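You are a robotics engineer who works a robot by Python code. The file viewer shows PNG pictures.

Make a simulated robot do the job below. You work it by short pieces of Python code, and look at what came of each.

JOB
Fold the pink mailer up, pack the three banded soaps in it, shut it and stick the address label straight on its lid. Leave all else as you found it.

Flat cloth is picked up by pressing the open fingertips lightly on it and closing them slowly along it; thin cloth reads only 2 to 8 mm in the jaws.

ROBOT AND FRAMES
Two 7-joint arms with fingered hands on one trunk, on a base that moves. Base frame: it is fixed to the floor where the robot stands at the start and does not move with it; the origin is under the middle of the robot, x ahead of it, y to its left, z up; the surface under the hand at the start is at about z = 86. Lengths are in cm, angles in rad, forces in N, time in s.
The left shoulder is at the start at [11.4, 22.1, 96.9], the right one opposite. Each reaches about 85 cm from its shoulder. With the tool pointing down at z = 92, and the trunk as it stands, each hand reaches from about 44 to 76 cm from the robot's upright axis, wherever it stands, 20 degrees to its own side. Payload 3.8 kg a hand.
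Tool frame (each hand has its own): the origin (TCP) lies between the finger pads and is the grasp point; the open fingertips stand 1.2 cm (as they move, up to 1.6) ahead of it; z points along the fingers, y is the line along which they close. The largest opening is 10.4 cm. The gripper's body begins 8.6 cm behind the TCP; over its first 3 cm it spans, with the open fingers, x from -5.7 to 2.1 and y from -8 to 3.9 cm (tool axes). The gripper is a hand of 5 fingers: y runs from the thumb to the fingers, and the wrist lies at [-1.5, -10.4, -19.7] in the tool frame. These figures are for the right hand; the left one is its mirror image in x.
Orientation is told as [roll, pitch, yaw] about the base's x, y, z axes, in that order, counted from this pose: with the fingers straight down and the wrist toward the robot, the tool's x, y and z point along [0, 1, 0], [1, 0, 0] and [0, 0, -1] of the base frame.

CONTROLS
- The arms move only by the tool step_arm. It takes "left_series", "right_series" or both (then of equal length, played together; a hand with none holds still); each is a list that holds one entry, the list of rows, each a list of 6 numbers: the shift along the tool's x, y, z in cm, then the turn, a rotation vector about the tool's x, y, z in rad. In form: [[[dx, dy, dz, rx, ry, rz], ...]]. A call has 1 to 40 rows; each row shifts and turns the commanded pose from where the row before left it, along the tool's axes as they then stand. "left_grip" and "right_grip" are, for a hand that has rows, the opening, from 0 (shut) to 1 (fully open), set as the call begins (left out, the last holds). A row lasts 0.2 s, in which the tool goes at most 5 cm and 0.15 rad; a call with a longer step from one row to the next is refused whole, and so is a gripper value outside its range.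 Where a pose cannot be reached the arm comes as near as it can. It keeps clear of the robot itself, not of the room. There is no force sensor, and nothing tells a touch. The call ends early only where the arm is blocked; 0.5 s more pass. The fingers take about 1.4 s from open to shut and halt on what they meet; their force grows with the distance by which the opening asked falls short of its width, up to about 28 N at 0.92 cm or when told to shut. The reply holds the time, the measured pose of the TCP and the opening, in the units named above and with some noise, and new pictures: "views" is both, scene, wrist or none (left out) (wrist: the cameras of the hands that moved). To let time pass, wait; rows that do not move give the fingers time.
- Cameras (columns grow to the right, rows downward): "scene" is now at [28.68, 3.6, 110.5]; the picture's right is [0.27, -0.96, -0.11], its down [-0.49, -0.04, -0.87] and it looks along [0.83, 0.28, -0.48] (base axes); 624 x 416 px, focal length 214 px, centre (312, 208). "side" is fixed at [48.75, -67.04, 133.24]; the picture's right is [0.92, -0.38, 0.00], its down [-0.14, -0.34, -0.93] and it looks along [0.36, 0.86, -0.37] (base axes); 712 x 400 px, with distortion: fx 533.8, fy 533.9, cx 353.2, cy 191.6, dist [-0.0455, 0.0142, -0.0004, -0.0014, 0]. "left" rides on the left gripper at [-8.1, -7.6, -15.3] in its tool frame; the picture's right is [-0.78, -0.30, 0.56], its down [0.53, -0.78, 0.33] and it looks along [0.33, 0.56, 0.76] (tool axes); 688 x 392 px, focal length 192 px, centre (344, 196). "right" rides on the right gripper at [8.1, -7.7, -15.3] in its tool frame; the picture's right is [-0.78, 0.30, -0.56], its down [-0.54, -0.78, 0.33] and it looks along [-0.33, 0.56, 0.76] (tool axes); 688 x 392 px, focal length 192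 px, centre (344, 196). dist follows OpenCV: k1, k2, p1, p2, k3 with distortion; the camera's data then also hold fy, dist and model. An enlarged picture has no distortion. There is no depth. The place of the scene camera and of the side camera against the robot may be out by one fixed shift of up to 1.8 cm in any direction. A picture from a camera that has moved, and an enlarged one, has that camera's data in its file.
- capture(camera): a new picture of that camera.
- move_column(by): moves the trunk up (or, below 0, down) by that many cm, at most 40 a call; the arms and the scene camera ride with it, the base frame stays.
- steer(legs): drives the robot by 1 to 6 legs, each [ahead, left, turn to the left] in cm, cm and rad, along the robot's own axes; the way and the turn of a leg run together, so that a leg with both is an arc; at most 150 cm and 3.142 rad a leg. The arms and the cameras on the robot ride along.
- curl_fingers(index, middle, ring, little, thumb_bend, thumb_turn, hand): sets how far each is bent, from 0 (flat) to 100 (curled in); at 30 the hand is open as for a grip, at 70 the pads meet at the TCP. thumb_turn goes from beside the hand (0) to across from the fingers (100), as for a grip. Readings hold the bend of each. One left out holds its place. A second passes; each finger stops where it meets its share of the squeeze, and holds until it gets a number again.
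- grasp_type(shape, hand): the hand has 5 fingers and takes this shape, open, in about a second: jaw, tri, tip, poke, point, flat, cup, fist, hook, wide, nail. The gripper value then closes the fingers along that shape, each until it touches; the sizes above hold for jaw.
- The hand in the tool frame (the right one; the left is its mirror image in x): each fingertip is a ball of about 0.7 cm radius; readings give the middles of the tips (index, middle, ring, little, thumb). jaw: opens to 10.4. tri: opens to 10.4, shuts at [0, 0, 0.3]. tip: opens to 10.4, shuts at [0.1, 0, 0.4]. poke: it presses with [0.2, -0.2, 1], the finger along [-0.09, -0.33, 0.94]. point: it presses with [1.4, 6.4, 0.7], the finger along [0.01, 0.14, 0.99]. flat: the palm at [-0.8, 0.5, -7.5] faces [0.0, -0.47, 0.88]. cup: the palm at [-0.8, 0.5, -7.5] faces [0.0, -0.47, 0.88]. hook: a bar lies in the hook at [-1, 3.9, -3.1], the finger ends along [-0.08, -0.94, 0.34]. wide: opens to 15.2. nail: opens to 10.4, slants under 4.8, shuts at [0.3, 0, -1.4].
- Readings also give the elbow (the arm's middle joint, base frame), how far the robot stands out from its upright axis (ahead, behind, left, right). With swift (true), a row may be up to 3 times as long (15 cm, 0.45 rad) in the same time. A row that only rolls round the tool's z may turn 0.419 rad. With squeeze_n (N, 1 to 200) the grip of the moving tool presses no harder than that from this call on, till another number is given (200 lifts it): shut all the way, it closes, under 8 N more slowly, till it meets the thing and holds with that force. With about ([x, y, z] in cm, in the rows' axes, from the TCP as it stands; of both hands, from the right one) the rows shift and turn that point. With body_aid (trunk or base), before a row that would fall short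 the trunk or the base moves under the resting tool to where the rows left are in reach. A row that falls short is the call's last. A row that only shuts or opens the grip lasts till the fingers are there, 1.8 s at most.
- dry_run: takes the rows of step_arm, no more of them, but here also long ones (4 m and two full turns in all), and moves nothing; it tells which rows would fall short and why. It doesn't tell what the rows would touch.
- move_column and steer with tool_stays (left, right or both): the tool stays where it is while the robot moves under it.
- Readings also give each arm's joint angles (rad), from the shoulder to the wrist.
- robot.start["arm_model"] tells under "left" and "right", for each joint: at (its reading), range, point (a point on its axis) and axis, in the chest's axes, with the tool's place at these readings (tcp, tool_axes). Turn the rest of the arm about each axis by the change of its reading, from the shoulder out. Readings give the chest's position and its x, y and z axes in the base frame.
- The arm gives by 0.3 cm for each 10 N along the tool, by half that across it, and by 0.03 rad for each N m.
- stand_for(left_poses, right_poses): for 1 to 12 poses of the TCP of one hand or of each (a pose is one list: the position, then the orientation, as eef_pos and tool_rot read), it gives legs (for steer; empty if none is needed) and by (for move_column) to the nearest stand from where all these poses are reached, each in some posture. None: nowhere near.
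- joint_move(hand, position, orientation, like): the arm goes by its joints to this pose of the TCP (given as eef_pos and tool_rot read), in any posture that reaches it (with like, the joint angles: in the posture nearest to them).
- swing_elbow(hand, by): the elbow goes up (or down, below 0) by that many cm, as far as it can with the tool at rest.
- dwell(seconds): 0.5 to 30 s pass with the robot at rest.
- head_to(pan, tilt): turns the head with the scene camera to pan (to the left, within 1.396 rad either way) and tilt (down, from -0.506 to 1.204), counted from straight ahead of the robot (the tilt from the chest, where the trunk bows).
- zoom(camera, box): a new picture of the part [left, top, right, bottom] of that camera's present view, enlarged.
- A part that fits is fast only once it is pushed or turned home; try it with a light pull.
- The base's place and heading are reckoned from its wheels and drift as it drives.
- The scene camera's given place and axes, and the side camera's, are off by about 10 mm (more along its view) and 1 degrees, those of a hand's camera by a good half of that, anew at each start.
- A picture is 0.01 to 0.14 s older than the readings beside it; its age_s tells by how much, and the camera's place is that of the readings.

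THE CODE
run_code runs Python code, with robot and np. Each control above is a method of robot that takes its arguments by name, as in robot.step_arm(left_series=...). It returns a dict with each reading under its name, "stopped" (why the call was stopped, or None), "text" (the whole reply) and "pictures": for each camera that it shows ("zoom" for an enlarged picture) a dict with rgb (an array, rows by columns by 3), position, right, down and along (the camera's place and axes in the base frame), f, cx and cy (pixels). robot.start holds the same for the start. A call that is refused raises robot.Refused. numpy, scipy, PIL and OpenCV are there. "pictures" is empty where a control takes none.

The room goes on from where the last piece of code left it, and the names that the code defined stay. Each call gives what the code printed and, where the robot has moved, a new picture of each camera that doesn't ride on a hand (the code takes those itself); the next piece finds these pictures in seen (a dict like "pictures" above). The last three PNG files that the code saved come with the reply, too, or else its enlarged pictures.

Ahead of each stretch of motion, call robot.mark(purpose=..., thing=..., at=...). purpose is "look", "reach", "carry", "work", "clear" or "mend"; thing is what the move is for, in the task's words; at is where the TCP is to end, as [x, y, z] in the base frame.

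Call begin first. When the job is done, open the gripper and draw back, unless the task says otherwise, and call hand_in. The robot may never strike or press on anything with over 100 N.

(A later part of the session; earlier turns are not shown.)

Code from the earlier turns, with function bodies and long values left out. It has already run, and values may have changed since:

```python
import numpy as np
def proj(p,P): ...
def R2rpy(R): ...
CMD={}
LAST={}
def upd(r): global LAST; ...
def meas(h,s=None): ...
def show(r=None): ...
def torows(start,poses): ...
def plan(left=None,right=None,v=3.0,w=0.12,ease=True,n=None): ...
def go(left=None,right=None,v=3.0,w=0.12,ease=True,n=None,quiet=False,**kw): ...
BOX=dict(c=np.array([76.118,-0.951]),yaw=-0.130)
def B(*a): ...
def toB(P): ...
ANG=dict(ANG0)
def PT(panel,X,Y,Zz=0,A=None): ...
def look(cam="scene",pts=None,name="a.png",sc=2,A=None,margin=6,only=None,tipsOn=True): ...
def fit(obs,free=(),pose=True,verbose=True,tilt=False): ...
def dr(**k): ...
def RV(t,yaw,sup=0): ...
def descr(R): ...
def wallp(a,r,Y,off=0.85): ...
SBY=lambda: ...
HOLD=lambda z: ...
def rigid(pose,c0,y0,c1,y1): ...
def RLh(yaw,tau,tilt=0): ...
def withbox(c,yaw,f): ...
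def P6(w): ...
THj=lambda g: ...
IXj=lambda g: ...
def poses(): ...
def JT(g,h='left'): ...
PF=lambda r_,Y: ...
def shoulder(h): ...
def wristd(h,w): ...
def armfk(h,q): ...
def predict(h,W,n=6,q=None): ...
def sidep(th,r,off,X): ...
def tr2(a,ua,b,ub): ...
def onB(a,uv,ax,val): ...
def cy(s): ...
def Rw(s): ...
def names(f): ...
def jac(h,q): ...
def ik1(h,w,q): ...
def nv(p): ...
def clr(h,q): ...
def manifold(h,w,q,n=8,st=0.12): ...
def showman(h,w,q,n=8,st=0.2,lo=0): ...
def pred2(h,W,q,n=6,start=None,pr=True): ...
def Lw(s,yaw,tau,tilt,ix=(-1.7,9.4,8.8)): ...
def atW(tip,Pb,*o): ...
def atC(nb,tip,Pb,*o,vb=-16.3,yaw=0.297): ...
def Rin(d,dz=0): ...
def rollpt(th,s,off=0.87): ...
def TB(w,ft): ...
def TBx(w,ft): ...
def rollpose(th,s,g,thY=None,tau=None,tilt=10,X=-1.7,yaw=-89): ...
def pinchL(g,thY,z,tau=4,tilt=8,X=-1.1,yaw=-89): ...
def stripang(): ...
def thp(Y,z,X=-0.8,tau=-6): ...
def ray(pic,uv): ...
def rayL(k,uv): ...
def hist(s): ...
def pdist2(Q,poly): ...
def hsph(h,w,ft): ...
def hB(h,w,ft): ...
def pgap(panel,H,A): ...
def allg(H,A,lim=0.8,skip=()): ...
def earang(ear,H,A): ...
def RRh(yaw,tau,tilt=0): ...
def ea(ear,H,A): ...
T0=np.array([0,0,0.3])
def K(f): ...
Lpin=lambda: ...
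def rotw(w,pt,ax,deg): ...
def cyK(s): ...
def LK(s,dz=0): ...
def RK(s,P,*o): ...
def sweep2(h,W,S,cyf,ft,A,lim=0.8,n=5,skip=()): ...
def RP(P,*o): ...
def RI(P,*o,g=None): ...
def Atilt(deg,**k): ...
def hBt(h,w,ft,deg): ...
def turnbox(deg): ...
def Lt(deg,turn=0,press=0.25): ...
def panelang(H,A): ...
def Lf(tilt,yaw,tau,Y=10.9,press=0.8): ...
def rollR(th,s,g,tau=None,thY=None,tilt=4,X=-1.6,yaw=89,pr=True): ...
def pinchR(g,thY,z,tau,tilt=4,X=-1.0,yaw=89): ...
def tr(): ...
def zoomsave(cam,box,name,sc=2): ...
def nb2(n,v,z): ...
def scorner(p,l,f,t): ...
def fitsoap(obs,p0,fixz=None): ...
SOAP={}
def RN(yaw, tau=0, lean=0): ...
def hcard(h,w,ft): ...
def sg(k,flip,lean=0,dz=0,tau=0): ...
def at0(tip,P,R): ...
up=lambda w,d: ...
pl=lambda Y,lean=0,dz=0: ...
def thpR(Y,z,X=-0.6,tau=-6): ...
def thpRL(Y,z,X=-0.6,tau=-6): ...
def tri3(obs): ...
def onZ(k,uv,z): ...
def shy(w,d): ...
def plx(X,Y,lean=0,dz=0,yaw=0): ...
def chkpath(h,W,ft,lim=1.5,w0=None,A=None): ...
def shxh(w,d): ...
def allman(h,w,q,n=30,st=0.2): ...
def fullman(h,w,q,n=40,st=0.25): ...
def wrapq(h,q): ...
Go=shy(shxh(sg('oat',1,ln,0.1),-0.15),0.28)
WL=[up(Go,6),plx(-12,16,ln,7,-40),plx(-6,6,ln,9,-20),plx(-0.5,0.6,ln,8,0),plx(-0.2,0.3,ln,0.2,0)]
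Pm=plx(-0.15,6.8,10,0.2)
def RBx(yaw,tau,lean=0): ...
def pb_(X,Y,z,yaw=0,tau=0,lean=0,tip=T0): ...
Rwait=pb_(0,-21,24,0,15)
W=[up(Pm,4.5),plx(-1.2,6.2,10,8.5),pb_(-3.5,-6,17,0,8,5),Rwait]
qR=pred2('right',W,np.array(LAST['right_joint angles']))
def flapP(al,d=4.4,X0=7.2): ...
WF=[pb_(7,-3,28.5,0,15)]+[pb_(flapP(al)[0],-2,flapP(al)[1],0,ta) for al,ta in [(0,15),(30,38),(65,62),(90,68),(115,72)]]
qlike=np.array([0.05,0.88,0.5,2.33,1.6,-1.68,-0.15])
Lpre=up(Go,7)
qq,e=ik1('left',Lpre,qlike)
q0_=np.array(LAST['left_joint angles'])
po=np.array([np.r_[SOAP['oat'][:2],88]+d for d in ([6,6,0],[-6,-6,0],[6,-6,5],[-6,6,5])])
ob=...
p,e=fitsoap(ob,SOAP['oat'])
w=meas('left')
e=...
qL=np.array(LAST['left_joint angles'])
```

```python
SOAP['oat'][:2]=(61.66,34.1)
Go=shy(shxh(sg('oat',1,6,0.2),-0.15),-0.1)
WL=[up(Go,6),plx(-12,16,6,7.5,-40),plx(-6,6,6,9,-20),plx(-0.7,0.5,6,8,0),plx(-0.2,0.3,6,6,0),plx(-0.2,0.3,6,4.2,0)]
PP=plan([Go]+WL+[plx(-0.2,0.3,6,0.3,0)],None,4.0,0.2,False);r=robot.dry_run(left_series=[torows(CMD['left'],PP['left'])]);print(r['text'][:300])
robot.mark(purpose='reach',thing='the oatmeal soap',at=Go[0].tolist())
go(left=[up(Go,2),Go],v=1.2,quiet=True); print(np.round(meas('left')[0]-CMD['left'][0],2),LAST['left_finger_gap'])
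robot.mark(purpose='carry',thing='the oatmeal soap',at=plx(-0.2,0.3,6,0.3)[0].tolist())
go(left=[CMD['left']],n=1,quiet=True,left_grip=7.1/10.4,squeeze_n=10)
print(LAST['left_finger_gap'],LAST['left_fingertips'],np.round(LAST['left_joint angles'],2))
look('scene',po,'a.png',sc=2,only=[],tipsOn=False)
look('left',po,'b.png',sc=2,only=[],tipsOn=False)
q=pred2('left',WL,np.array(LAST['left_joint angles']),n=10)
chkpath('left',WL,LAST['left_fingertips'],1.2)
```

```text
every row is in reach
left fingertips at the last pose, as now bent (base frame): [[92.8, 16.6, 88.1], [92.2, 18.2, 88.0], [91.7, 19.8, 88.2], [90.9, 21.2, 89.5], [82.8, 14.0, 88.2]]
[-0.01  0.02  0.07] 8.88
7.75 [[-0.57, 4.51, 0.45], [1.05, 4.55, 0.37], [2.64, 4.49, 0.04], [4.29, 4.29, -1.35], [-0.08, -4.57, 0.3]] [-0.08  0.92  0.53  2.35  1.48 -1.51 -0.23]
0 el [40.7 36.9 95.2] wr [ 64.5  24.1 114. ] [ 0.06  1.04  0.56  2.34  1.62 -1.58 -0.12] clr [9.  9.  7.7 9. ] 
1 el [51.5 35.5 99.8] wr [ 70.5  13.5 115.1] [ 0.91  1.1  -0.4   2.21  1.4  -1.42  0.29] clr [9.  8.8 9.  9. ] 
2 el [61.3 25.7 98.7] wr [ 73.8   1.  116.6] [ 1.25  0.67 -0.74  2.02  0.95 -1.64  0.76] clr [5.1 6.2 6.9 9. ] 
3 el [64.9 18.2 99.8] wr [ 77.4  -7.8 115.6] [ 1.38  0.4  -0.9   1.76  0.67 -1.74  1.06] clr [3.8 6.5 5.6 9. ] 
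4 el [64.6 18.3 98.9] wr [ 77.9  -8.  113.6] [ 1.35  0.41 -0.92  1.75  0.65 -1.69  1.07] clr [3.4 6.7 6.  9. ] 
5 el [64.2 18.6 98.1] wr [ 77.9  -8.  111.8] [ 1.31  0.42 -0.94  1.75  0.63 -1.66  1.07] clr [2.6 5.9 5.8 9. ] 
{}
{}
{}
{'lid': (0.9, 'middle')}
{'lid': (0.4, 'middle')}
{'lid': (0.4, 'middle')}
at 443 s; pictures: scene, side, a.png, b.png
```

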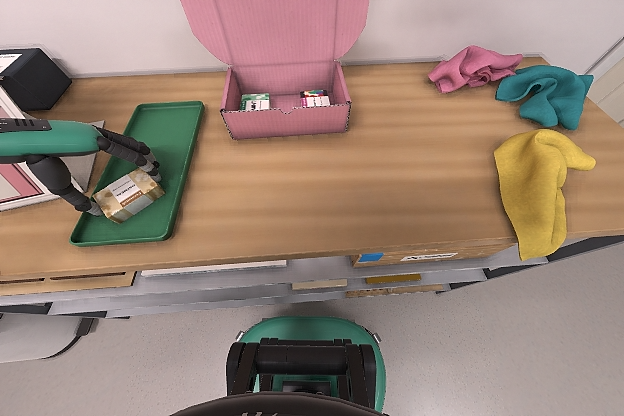

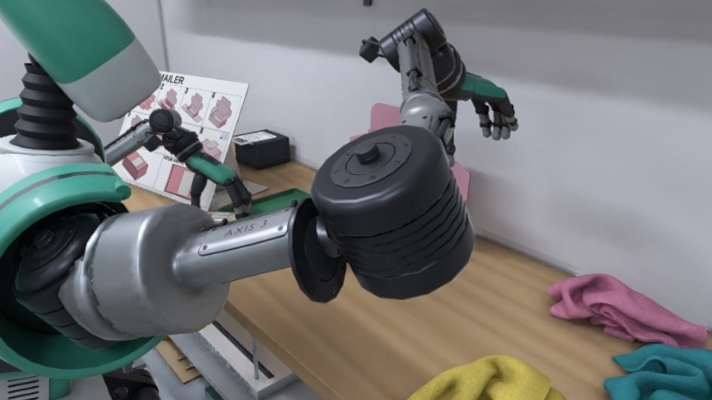

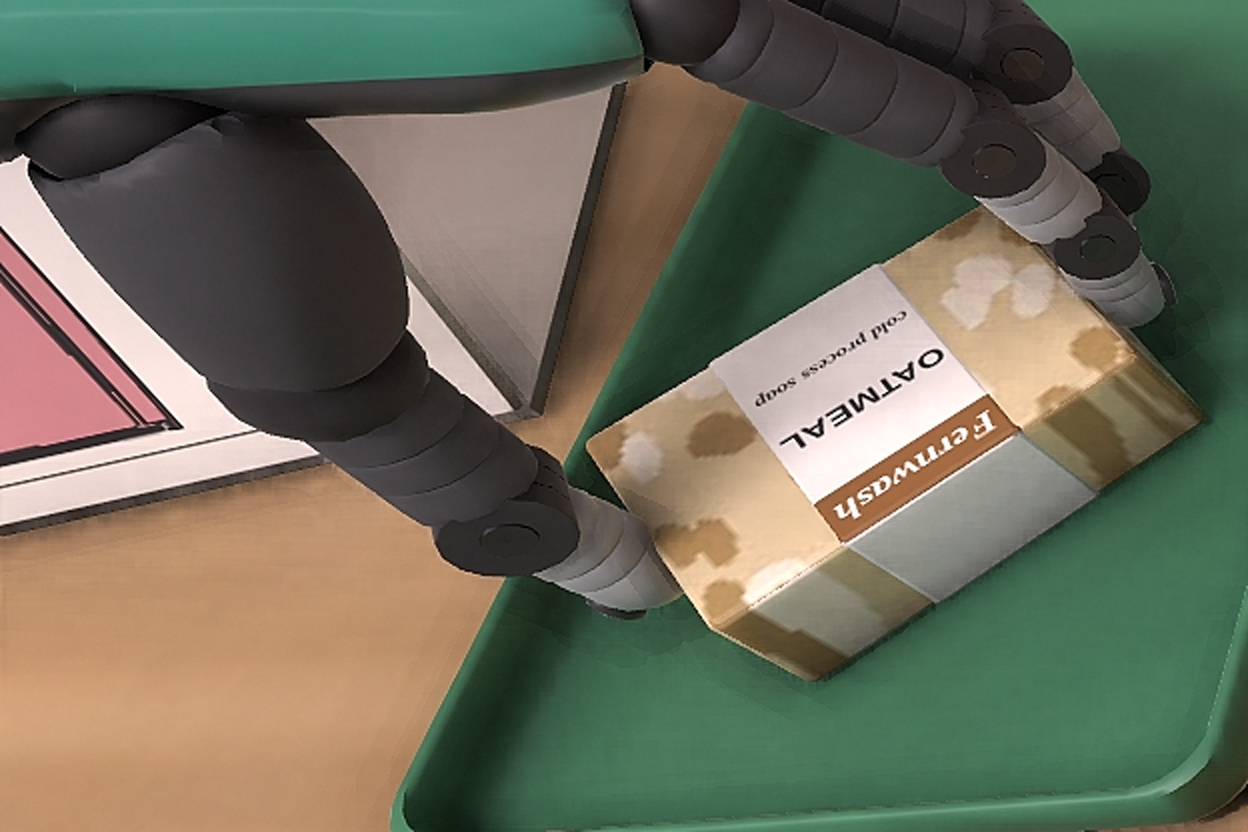

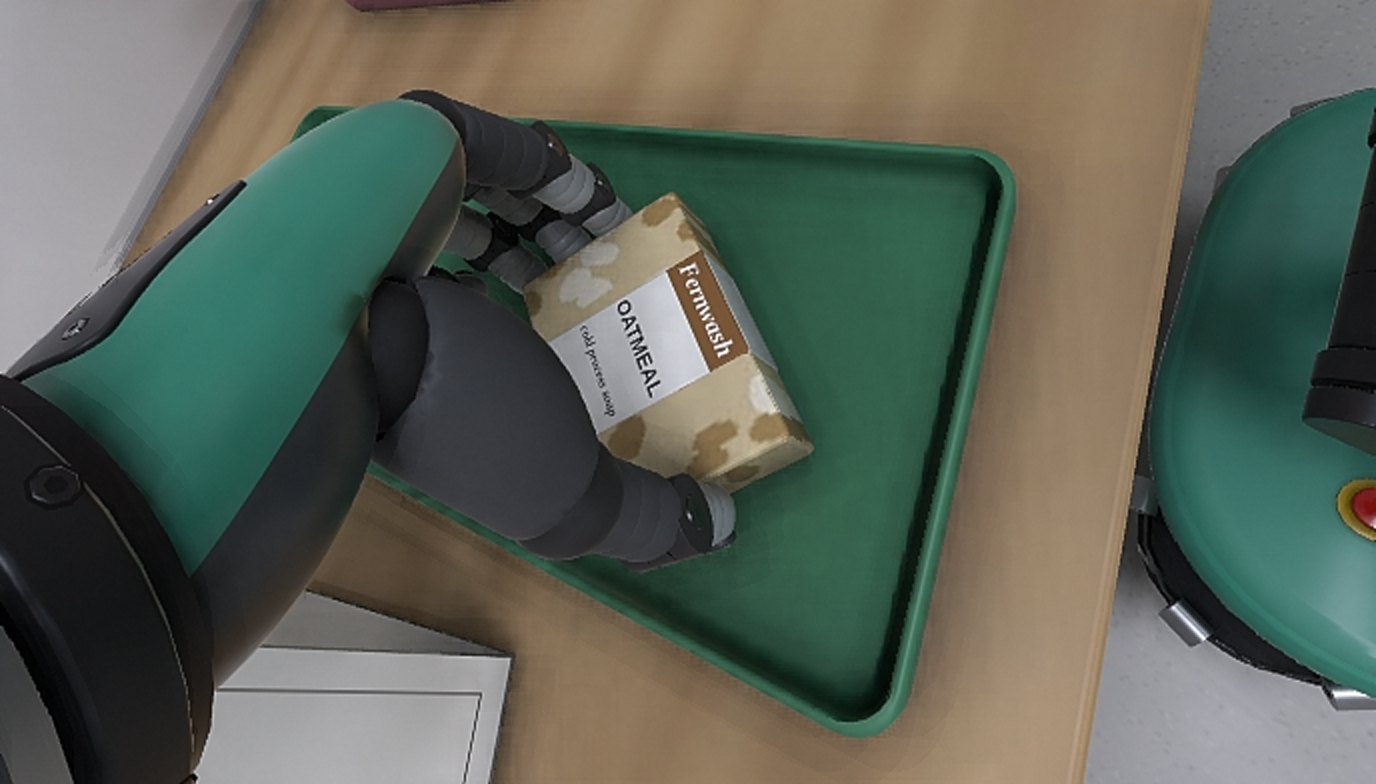

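```python
go(left=WL,v=2.4,w=0.12,quiet=True)
def tl(): print(np.round(TBx(meas('left'),LAST['left_fingertips']),2).tolist(),LAST['left_finger_gap'])
tl(); print(np.round(LAST['left_joint angles'],2),np.round(nv(np.array(LAST['left_elbow'])),1))
look('scene',B(np.array([[-7.5,-12,0],[-7.5,13,7],[7,13,7],[7,-12,12],[-7.5,13,0]])),'a.png',sc=2,only=[],tipsOn=False)
look('left',B(np.array([[-7,-9,6],[7,-9,6],[7,9,0],[-7,9,6]])),'c.png',sc=2,only=[],tipsOn=False)
```

```text
[[4.27, -0.46, 5.48], [4.31, 1.16, 5.39], [4.28, 2.92, 5.63], [4.06, 4.56, 6.77], [-4.8, 0.16, 5.47]] 7.7
[ 1.31  0.41 -0.92  1.75  0.61 -1.68  1.06] [64.6 18.4 98. ]
at 447 s; pictures: scene, side, a.png, c.png
```

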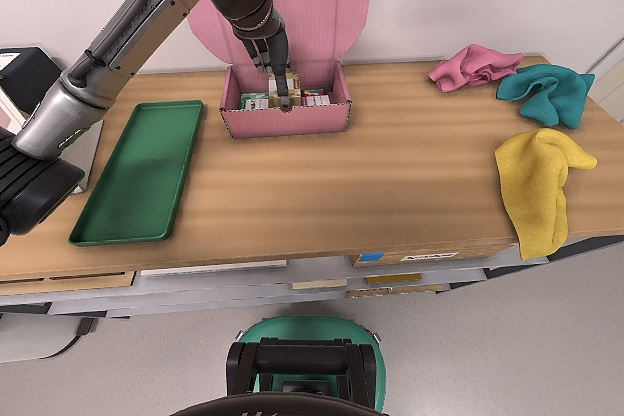

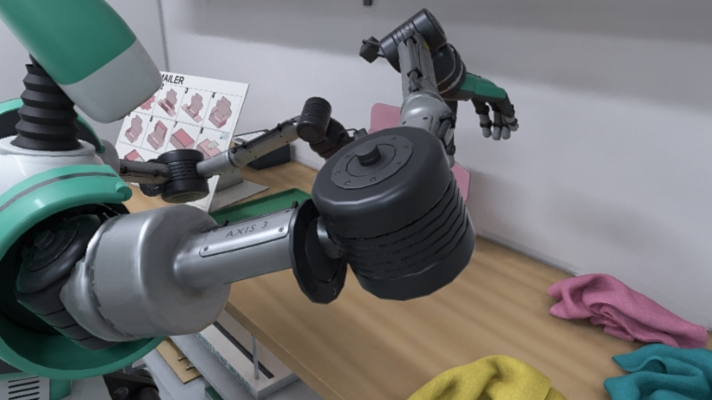

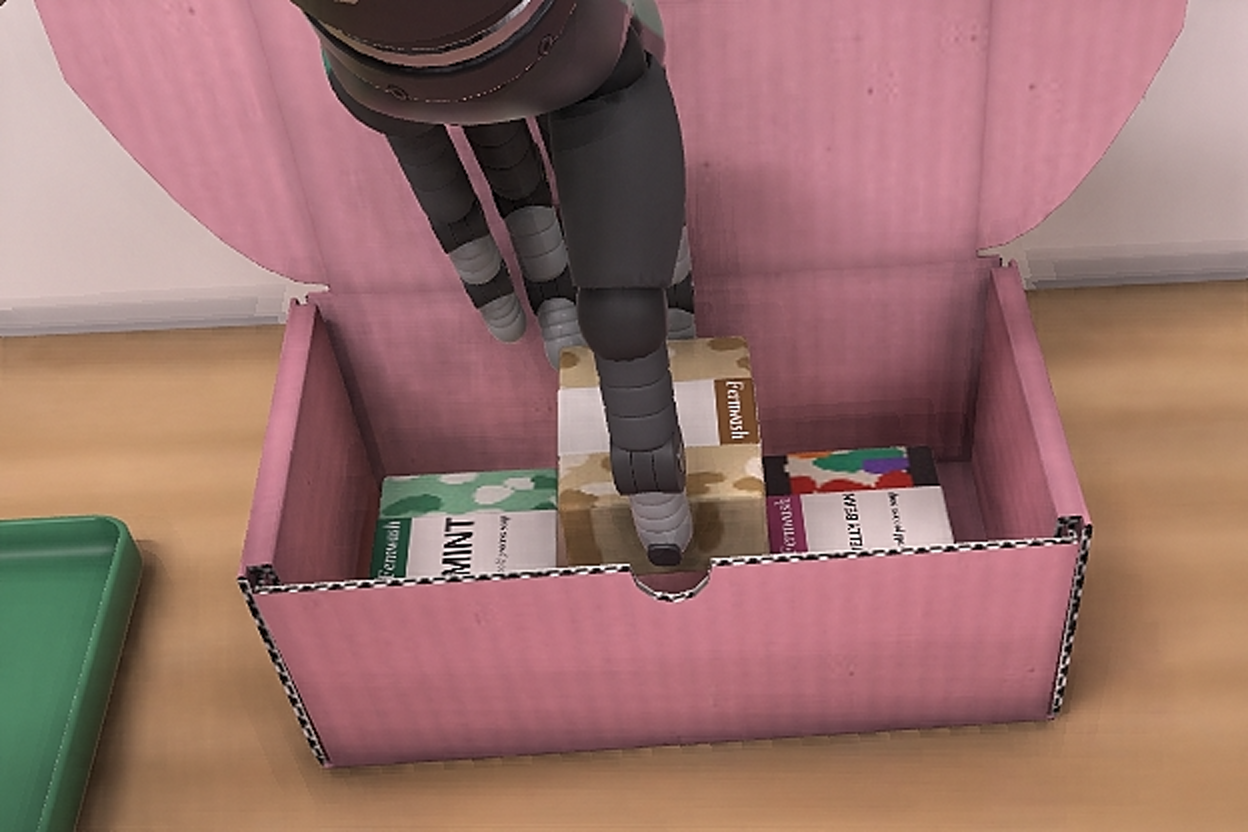

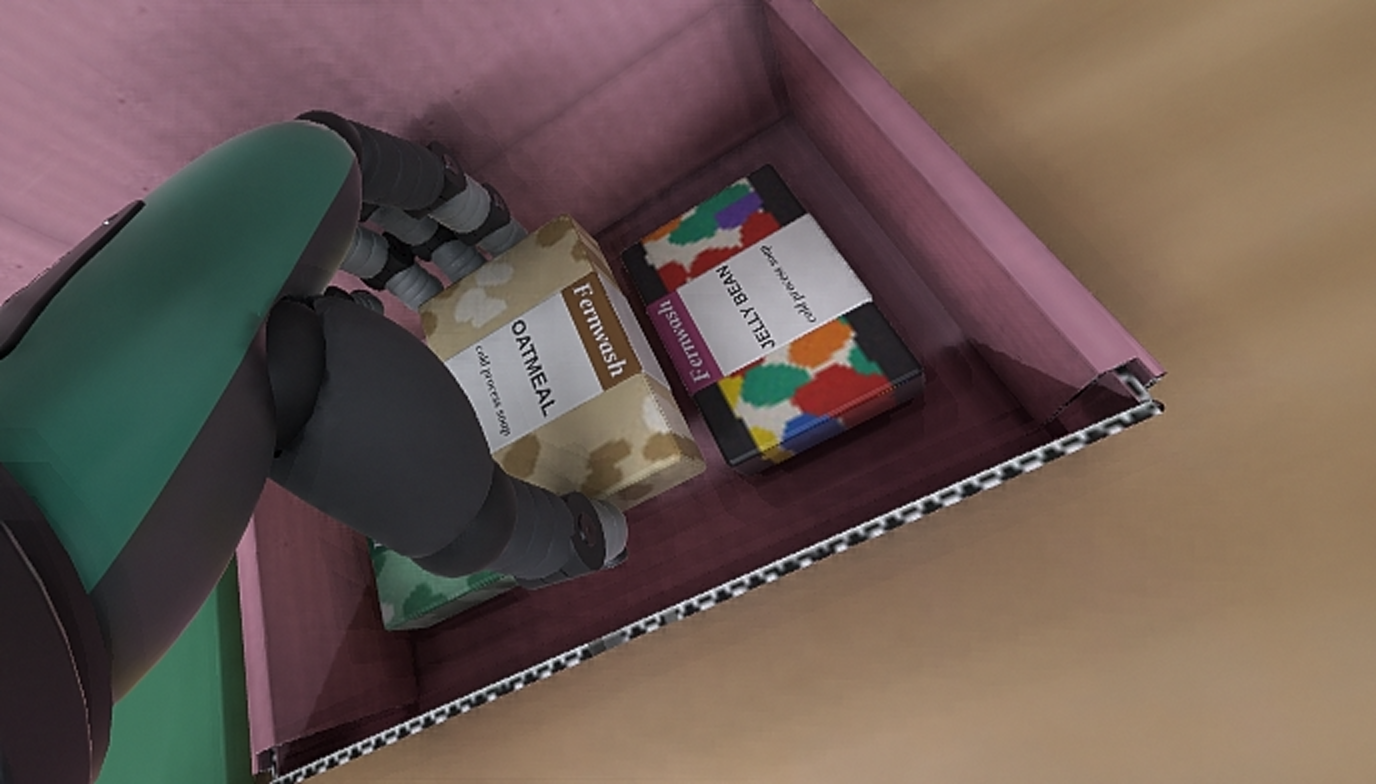

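```python
print(onB('a',(748,336),0,3.7),onB('a',(764,495),0,-4.2),onB('a',(558,500),0,-4.2),onB('a',(560,347),0,3.7))
el=np.array(LAST['left_elbow'])
pe_=np.array([el+d for d in ([10,10,8],[-10,-10,-12],[10,-10,-12],[-10,10,8])])
p_=look('side',pe_,'b.png',sc=2,only=[],tipsOn=False)
print(proj(p_,el)*2, 2*p_['f']/((el-p_['position'])@p_['along']), armfk('left',np.array(LAST['left_joint angles']))[3][3])
```

```text
[ 3.7  -2.69  6.22] [-4.2  -2.66  6.21] [-4.2   3.    6.42] [3.7  3.04 6.19]
[703.43  322.251] 25.695268204906515 [-0.025 -0.576 -0.817]
at 447 s; pictures: b.png
```

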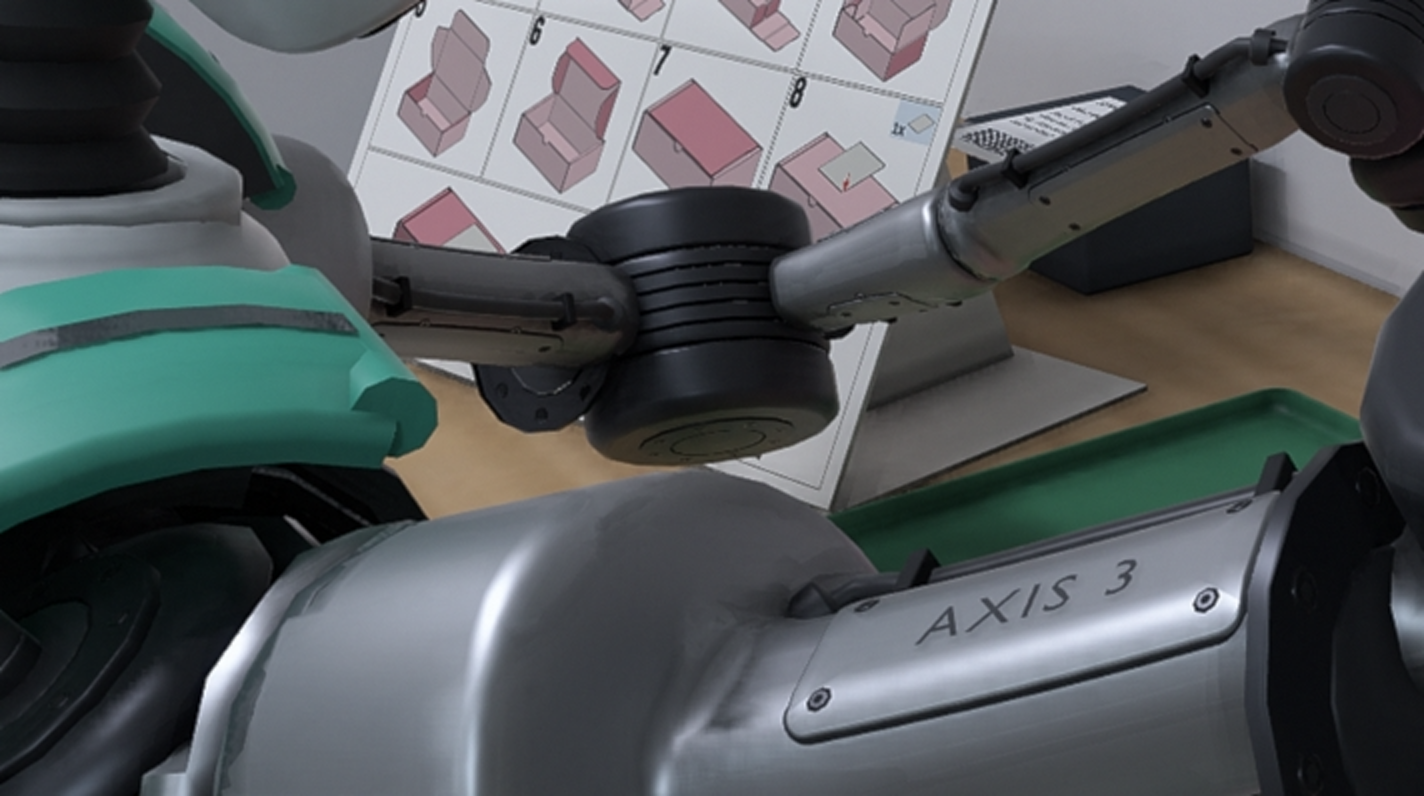

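```python
Po=plx(0.1,0.6,6,0.3)
robot.mark(purpose='carry',thing='the oatmeal soap',at=Po[0].tolist())
go(left=[plx(0.1,0.6,6,2.9),Po],v=1.1,quiet=True); tl(); print(np.round(meas('left')[0]-CMD['left'][0],2),np.round(nv(np.array(LAST['left_elbow'])),1))
look('scene',B(np.array([[-7.5,-12,0],[-7.5,13,7],[7,13,7],[7,-12,12],[-7.5,13,0]])),'a.png',sc=2,only=['F'],tipsOn=False)
look('left',B(np.array([[-7,-9,6],[7,-9,6],[7,9,0],[-7,9,6]])),'c.png',sc=2,only=[],tipsOn=False)
look('right',B(np.array([[7,-16,6],[7,16,6],[7,-12,26],[7,12,26]])),'b.png',sc=2,only=['lid','flap','wL','wR'],tipsOn=False)
```

```text
[[4.55, -0.05, 1.64], [4.59, 1.57, 1.55], [4.57, 3.33, 1.79], [4.34, 4.97, 2.93], [-4.52, 0.58, 1.63]] 7.69
[-0.04 -0.07 -0.01] [63.1 19.2 96.4]
at 449 s; pictures: scene, side, a.png, c.png, b.png
```

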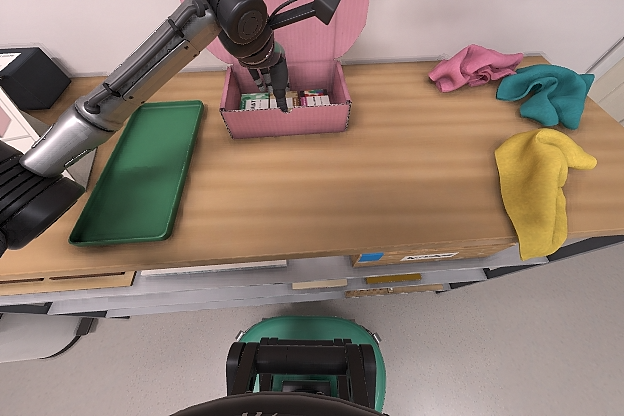

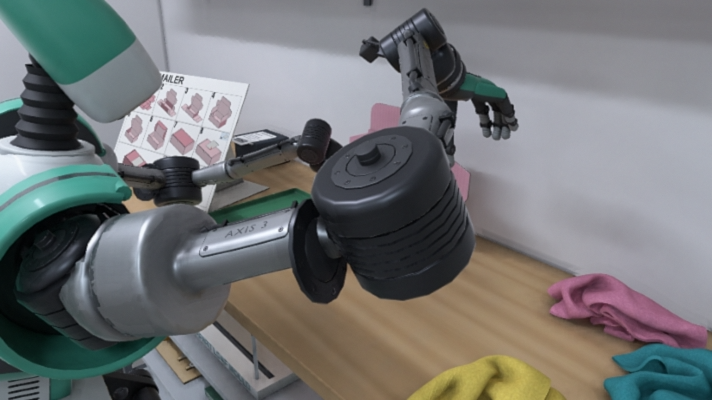

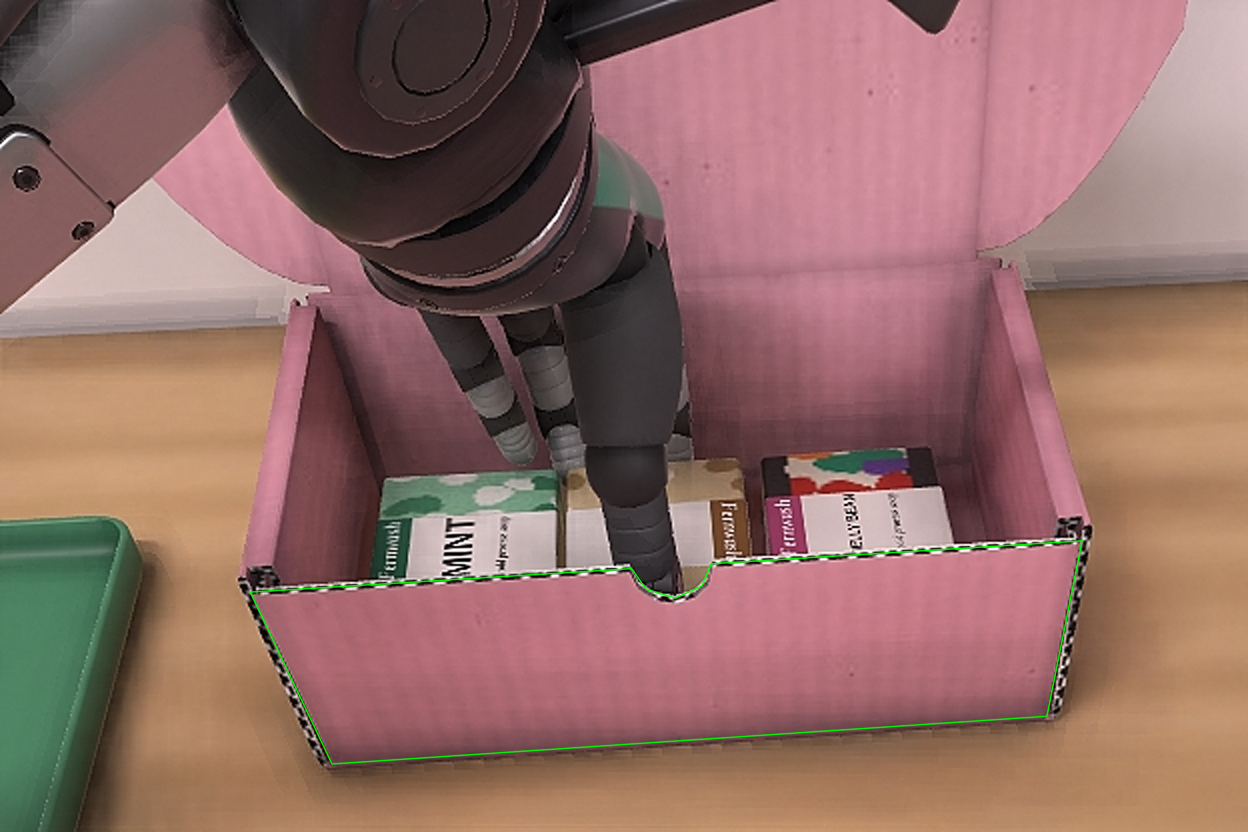

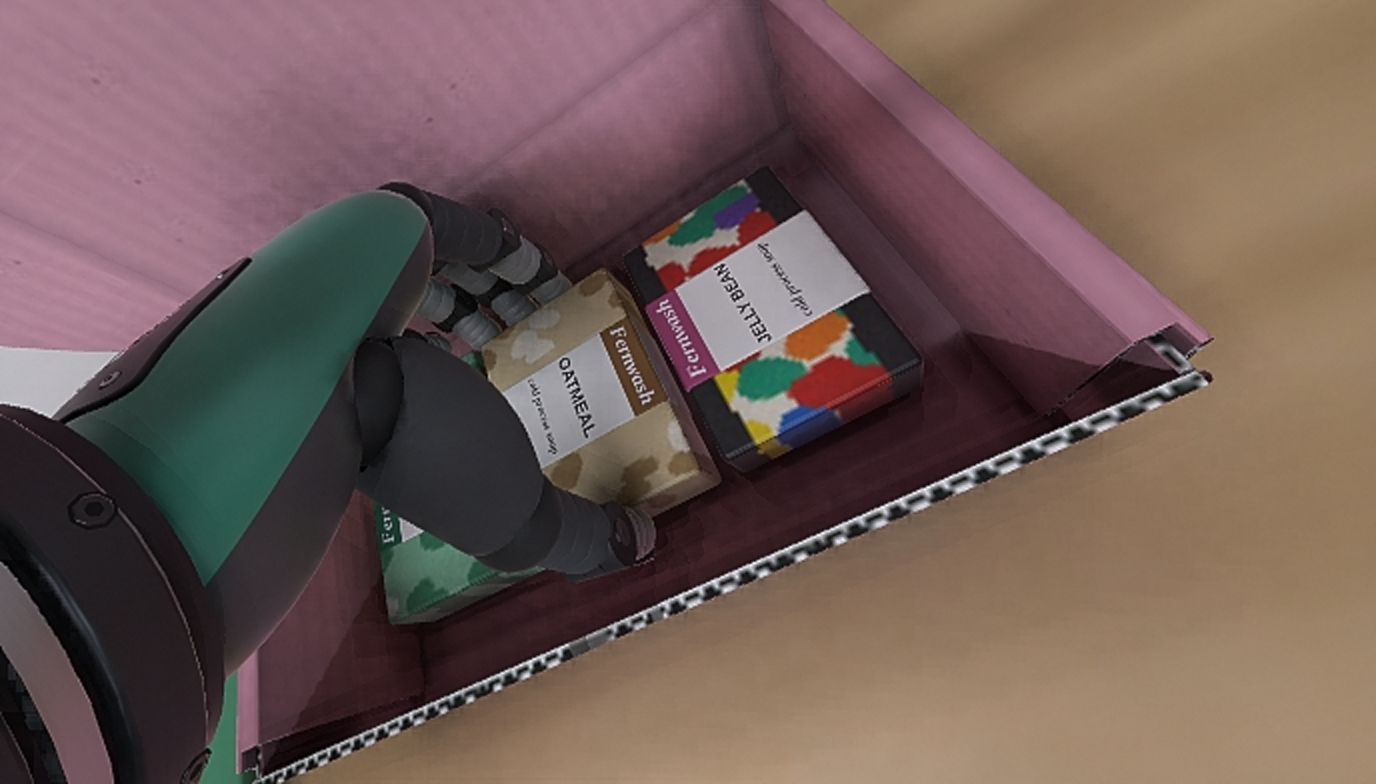

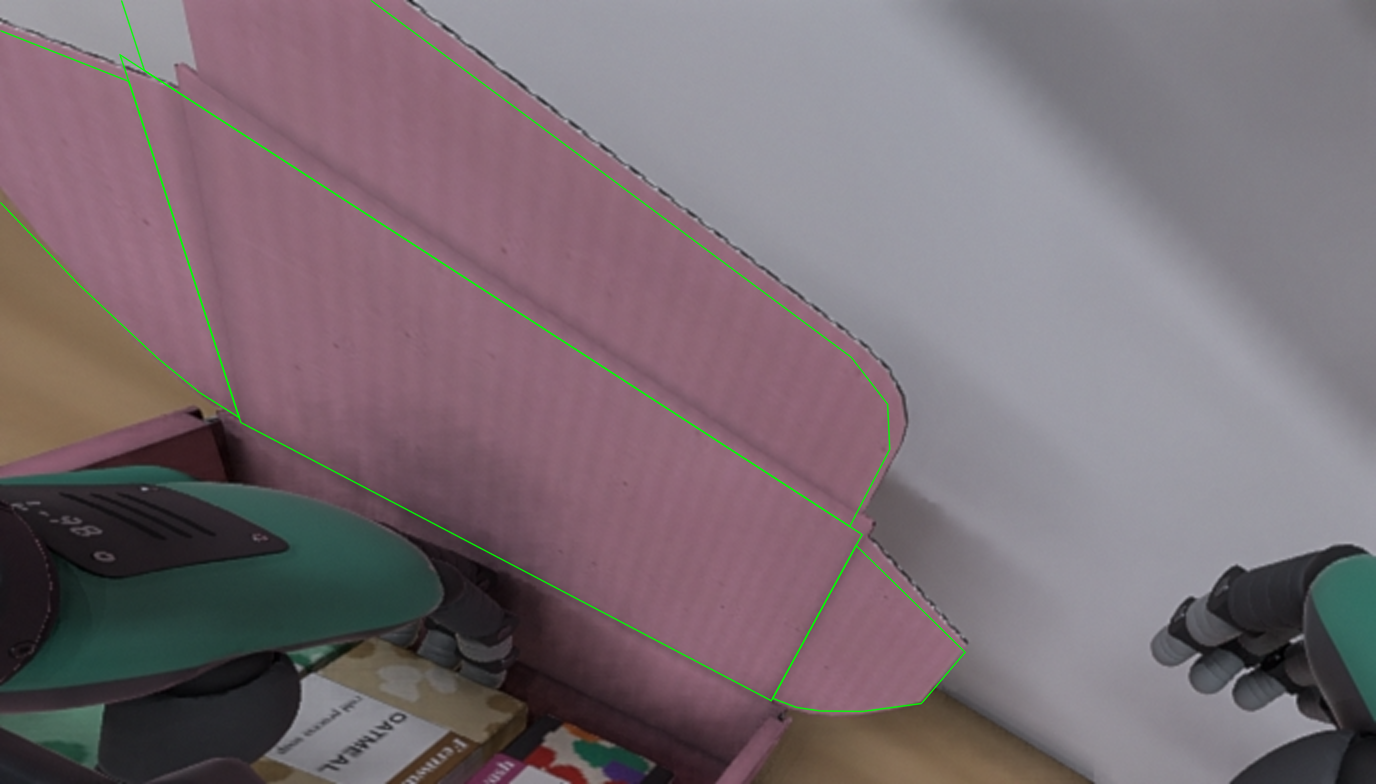

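```python
obs=[('b',(177,64),'lid',26,10.2),('b',(874,520),'lid',26,-10.2),('b',(968,642),'wR',23.4,-15.75),('b',(923,703),'wR',18.8,-15.75),('b',(783,716),'Bk',13.1,-11),('b',(218,412),'Bk',13.1,11)]
fit(obs,free=('lid','Bk'),pose=False)
print(np.round(PT('lid',13.1,0),2),np.round(PT('lid',26,0),2),np.round(PT('flap',32,0),2))
Lwait=pb_(0.5,20,17.5,0,0,38)
WL=[up(Po,4.5),plx(-1.2,1.5,6,8.5),pb_(-2.5,11,14.5,0,0,22),Lwait]
chkpath('left',WL,JT(8.7/10.4),1.2)
qL=pred2('left',WL,np.array(LAST['left_joint angles']))
print([hcard('left',w,JT(0.84)) for w in WL])
def wingP(side,phi,d=3.9,s=8.2,Xl=7.6): return Xl-d*np.sin(np.radians(phi)),side*(10.2+d*np.cos(np.radians(phi))),6.47+s
WW=[pb_(*wingP(1,ph),yw,0,38) for ph,yw in [(0,10),(30,35),(65,50),(100,55)]]+[pb_(3,11,14.7,5,0,38),pb_(-3,11,9.5,5,0,38)]
q=pred2('left',WW,qL,start=Lwait);print([hcard('left',w,JT(0.3)) for w in WW])
```

```text
BOX [88.   15.38] 0.3173 {'lid': -2.8, 'Bk': 87.9} res [0.25 0.03 0.17 0.27 0.27 0.38]
[6.86 0.   6.48] [ 7.96  0.   19.33] [ 8.4   0.   25.31]
{'base': (0.8, 'middle'), 'F': (-0.1, 'thumb'), 'Bk': (-0.1, 'middle'), 'lid': (-0.1, 'middle')}
{'Bk': (0.8, 'middle'), 'lid': (0.2, 'middle')}
{}
{}
0 el [64.4 18.6 98.1] wr [ 78.2  -7.7 112.4] [ 1.32  0.42 -0.92  1.75  0.63 -1.68  1.06] clr [1.1 4.3 5.4 9. ] 
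1 el [64.8 18.9 99.5] wr [ 76.8  -6.8 116.1] [ 1.37  0.43 -0.87  1.8   0.69 -1.76  1.06] clr [2.9 6.2 5.7 9. ] 
2 el [59.6 27.9 98. ] wr [ 75.4   8.  118.9] [ 1.17  0.74 -0.51  1.99  0.98 -1.63  1.01] clr [3.6 5.8 5.5 9. ] 
3 el [55.4 31.7 97.2] wr [ 78.2  21.6 118.8] [ 0.99  0.88 -0.19  1.83  1.28 -1.44  0.81] clr [7.2 5.2 4.2 9. ] 
[('wrist', 29.6), ('wrist', 29.5), ('wrist', 16.5), ('wrist', 4.2)]
0 el [59.8 26.8 96.8] wr [ 83.2  13.8 116. ] [ 1.13  0.68 -0.42  1.68  0.95 -1.35  1.  ] clr [4.8 4.6 3.7 9. ] 
1 el [59.9 26.1 96.1] wr [ 77.7   6.8 116. ] [ 1.12  0.66 -0.52  1.92  0.56 -1.58  1.55] clr [3.8 3.9 4.2 9. ] 
2 el [61.7 23.  96.1] wr [ 75.4   0.6 116. ] [ 1.18  0.56 -0.64  1.97  0.34 -1.82  1.81] clr [1.6 3.8 5.6 9. ] 
3 el [63.  20.4 96.4] wr [ 75.1  -3.2 116. ] [ 1.22  0.47 -0.71  1.93  0.25 -1.92  1.9 ] clr [1.  3.9 5.2 9. ] 
4 el [58.8 27.6 96.1] wr [ 79.7  11.7 116. ] [ 1.08  0.72 -0.42  1.85  1.   -1.38  1.04] clr [1.2 3.5 5.3 9. ] 
5 el [53.3 31.  93.6] wr [ 73.7  11.6 110.8] [ 0.8   0.85 -0.35  2.12  0.97 -1.29  1.15] clr [5.6 2.3 5.7 9. ] 
[('wrist', 8.9), ('wrist', 15.4), ('palm', 18.2), ('palm', 20.7), ('wrist', 11.2), ('wrist', 11.7)]
at 449 s; pictures: none, as the robot has not moved
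```

```python
Lwait=pb_(0.5,18,17.5,0,0,33)
qL=pred2('left',WL[:3]+[Lwait],np.array(LAST['left_joint angles']),pr=False)
for qq in allman('left',Lwait,qL,6,0.25):
    el=nv(armfk('left',qq)[2][3])
    if el[2]>99:
        print(np.round(el,0),np.round(qq,2),[float(z) for z in clr('left',qq)])
        if 103<el[2]<112: qsel=qq
q=pred2('left',WW,qsel,start=Lwait)
qs_=pred2('left',WL[:2],np.array(LAST['left_joint angles']),pr=False)
for t in np.linspace(0,1,6):
    q_=qs_+(qsel-qs_)*t;p_,R_,pt_,ax_=armfk('left',q_);print(np.round(toB(p_),1),allg(hB('left',(p_,R_),JT(0.84)),ANG,2),[float(z) for z in clr('left',q_)])
```

```text
[ 56.  33. 100.] [ 1.15  0.96 -0.42  1.84  1.29 -1.39  0.88] [12.7, 8.4, 6.6, 20.9]
[ 55.  34. 103.] [ 1.25  1.06 -0.58  1.84  1.37 -1.29  0.91] [15.5, 10.9, 6.8, 20.9]
[ 54.  35. 105.] [ 1.38  1.13 -0.75  1.84  1.44 -1.21  0.92] [17.5, 13.2, 7.0, 20.9]
[ 54.  36. 107.] [ 1.52  1.18 -0.93  1.84  1.49 -1.14  0.93] [19.2, 15.1, 7.1, 20.9]
[ 53.  36. 109.] [ 1.66  1.21 -1.11  1.84  1.54 -1.09  0.93] [20.4, 16.8, 7.3, 20.9]
[ 53.  36. 110.] [ 1.82  1.23 -1.3   1.84  1.59 -1.03  0.93] [21.4, 18.3, 7.3, 20.9]
0 el [ 57.4  33.1 109.3] wr [ 83.2  13.8 116. ] [ 1.78  1.04 -1.36  1.68  1.36 -0.91  1.21] clr [9.  9.  5.3 9. ] 
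1 el [ 58.   32.5 110.1] wr [ 77.7   6.8 116. ] [ 1.83  1.01 -1.42  1.92  0.93 -1.23  1.93] clr [9.  9.  6.3 9. ] 
2 el [ 60.7  29.6 110.7] wr [ 75.4   0.6 116. ] [ 1.85  0.87 -1.44  1.97  0.81 -1.53  2.26] clr [9. 9. 9. 9.] 
3 el [ 62.7  26.9 111. ] wr [ 75.1  -3.2 116. ] [ 1.86  0.76 -1.46  1.93  0.8  -1.65  2.37] clr [9. 9. 9. 9.] 
4 el [ 56.3  34.  109.5] wr [ 79.7  11.7 116. ] [ 1.79  1.08 -1.38  1.85  1.37 -0.91  1.25] clr [9.  9.  7.9 9. ] 
5 el [ 52.4  36.6 108.3] wr [ 73.7  11.6 110.8] [ 1.71  1.25 -1.43  2.12  1.2  -0.83  1.43] clr [9.  9.  8.1 9. ] 
[-1.2  1.5 10.2] {'lid': (1.9, 'middle')} [4.0, 7.3, 5.8, 22.3]
[-0.2  4.3 10.8] {'lid': (0.8, 'middle')} [7.2, 10.1, 6.4, 21.1]
[ 0.4  7.5 11.7] {'lid': (0.2, 'middle'), 'wL': (0.6, 'ring')} [11.1, 12.7, 7.6, 20.2]
[ 0.7 10.9 13. ] {'lid': (1.0, 'index'), 'wL': (-0.0, 'middle')} [15.0, 15.0, 8.5, 19.9]
[ 0.7 14.4 15. ] {'wL': (0.5, 'middle')} [18.5, 16.8, 8.6, 20.1]
[ 0.5 18.2 17.8] {} [21.4, 18.3, 7.3, 20.9]
at 449 s; pictures: none, as the robot has not moved
```

```python
Lwait=pb_(-1.0,18,17.5,0,0,33)
qsel,e=ik1('left',Lwait,np.array([1.5,1.16,-0.9,1.87,1.49,-1.16,0.93]))
WL=[up(Po,4.5),plx(-0.6,0.9,6,7.0),plx(-2.6,2.5,8,9.5)]
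qs_=pred2('left',WL,np.array(LAST['left_joint angles']),pr=False)
for t in np.linspace(0,1,6):
    q_=qs_+(qsel-qs_)*t;p_,R_,pt_,ax_=armfk('left',q_);print(np.round(toB(p_),1),allg(hB('left',(p_,R_),JT(0.84)),ANG,2),[float(z) for z in clr('left',q_)])
robot.mark(purpose='clear',thing='the oatmeal soap',at=Lwait[0].tolist())
go(left=[Po],n=1,quiet=True,left_grip=8.6/10.4)
go(left=WL,v=2.4,quiet=True)
r=upd(robot.joint_move(hand='left',position=Lwait[0].tolist(),orientation=list(map(float,R2rpy(Lwait[1]))),like=qsel.tolist())); CMD['left']=Lwait; show()
look('scene',B(np.array([[-7.5,-12,0],[-7.5,13,7],[7,13,7],[7,-12,7],[-7.5,13,0]])),'a.png',sc=2,only=['F','lid'],tipsOn=False)
look('right',B(np.array([[7,-16,6],[7,16,6],[7,-12,26],[7,12,26],[-7,10,0]])),'b.png',sc=2,only=['lid','flap','wL','wR'],tipsOn=False)
look('left',B(np.array([[7,-16,6],[7,16,6],[7,-12,26],[7,12,26],[-7,-10,0]])),'c.png',sc=2,only=['lid','flap','wL','wR'],tipsOn=False)
```

```text
[-2.6  2.5 11.2] {} [3.7, 7.0, 5.5, 23.7]
[-1.6  5.6 11.4] {} [6.0, 8.5, 6.3, 22.4]
[-1.1  8.7 12. ] {'lid': (1.6, 'middle'), 'wL': (1.6, 'middle')} [9.2, 10.0, 7.3, 21.6]
[-0.8 11.8 13.3] {'wL': (1.4, 'middle')} [12.9, 11.6, 8.1, 21.3]
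[-0.8 14.9 15.2] {} [16.5, 13.3, 8.5, 21.6]
[-1.  18.2 17.8] {} [19.8, 15.3, 7.6, 22.4]
t 453.7 stopped: None
left [81.43, 32.4, 104.21] [-0.578, 0.0, 0.316] err [0.05 0.08 0.03] gap 8.48 bend [37.0, 37.0, 37.0, 37.0, 38.0, 98.0] elbow [39.32, 50.44, 106.75] q [1.43, 1.2, -0.84, 1.91, 1.48, -1.16, 0.95]
right [94.5, -4.79, 110.82] [0.0, -0.258, 0.317] err [ 0.02 -0.19  0.1 ] gap 8.8 bend [37.0, 37.0, 37.0, 36.0, 36.0, 98.0] elbow [64.37, -38.36, 118.61] q [2.31, 0.92, -1.69, 1.8, 1.3, -1.16, 0.87]
at 454 s; pictures: scene, side, a.png, b.png, c.png
```

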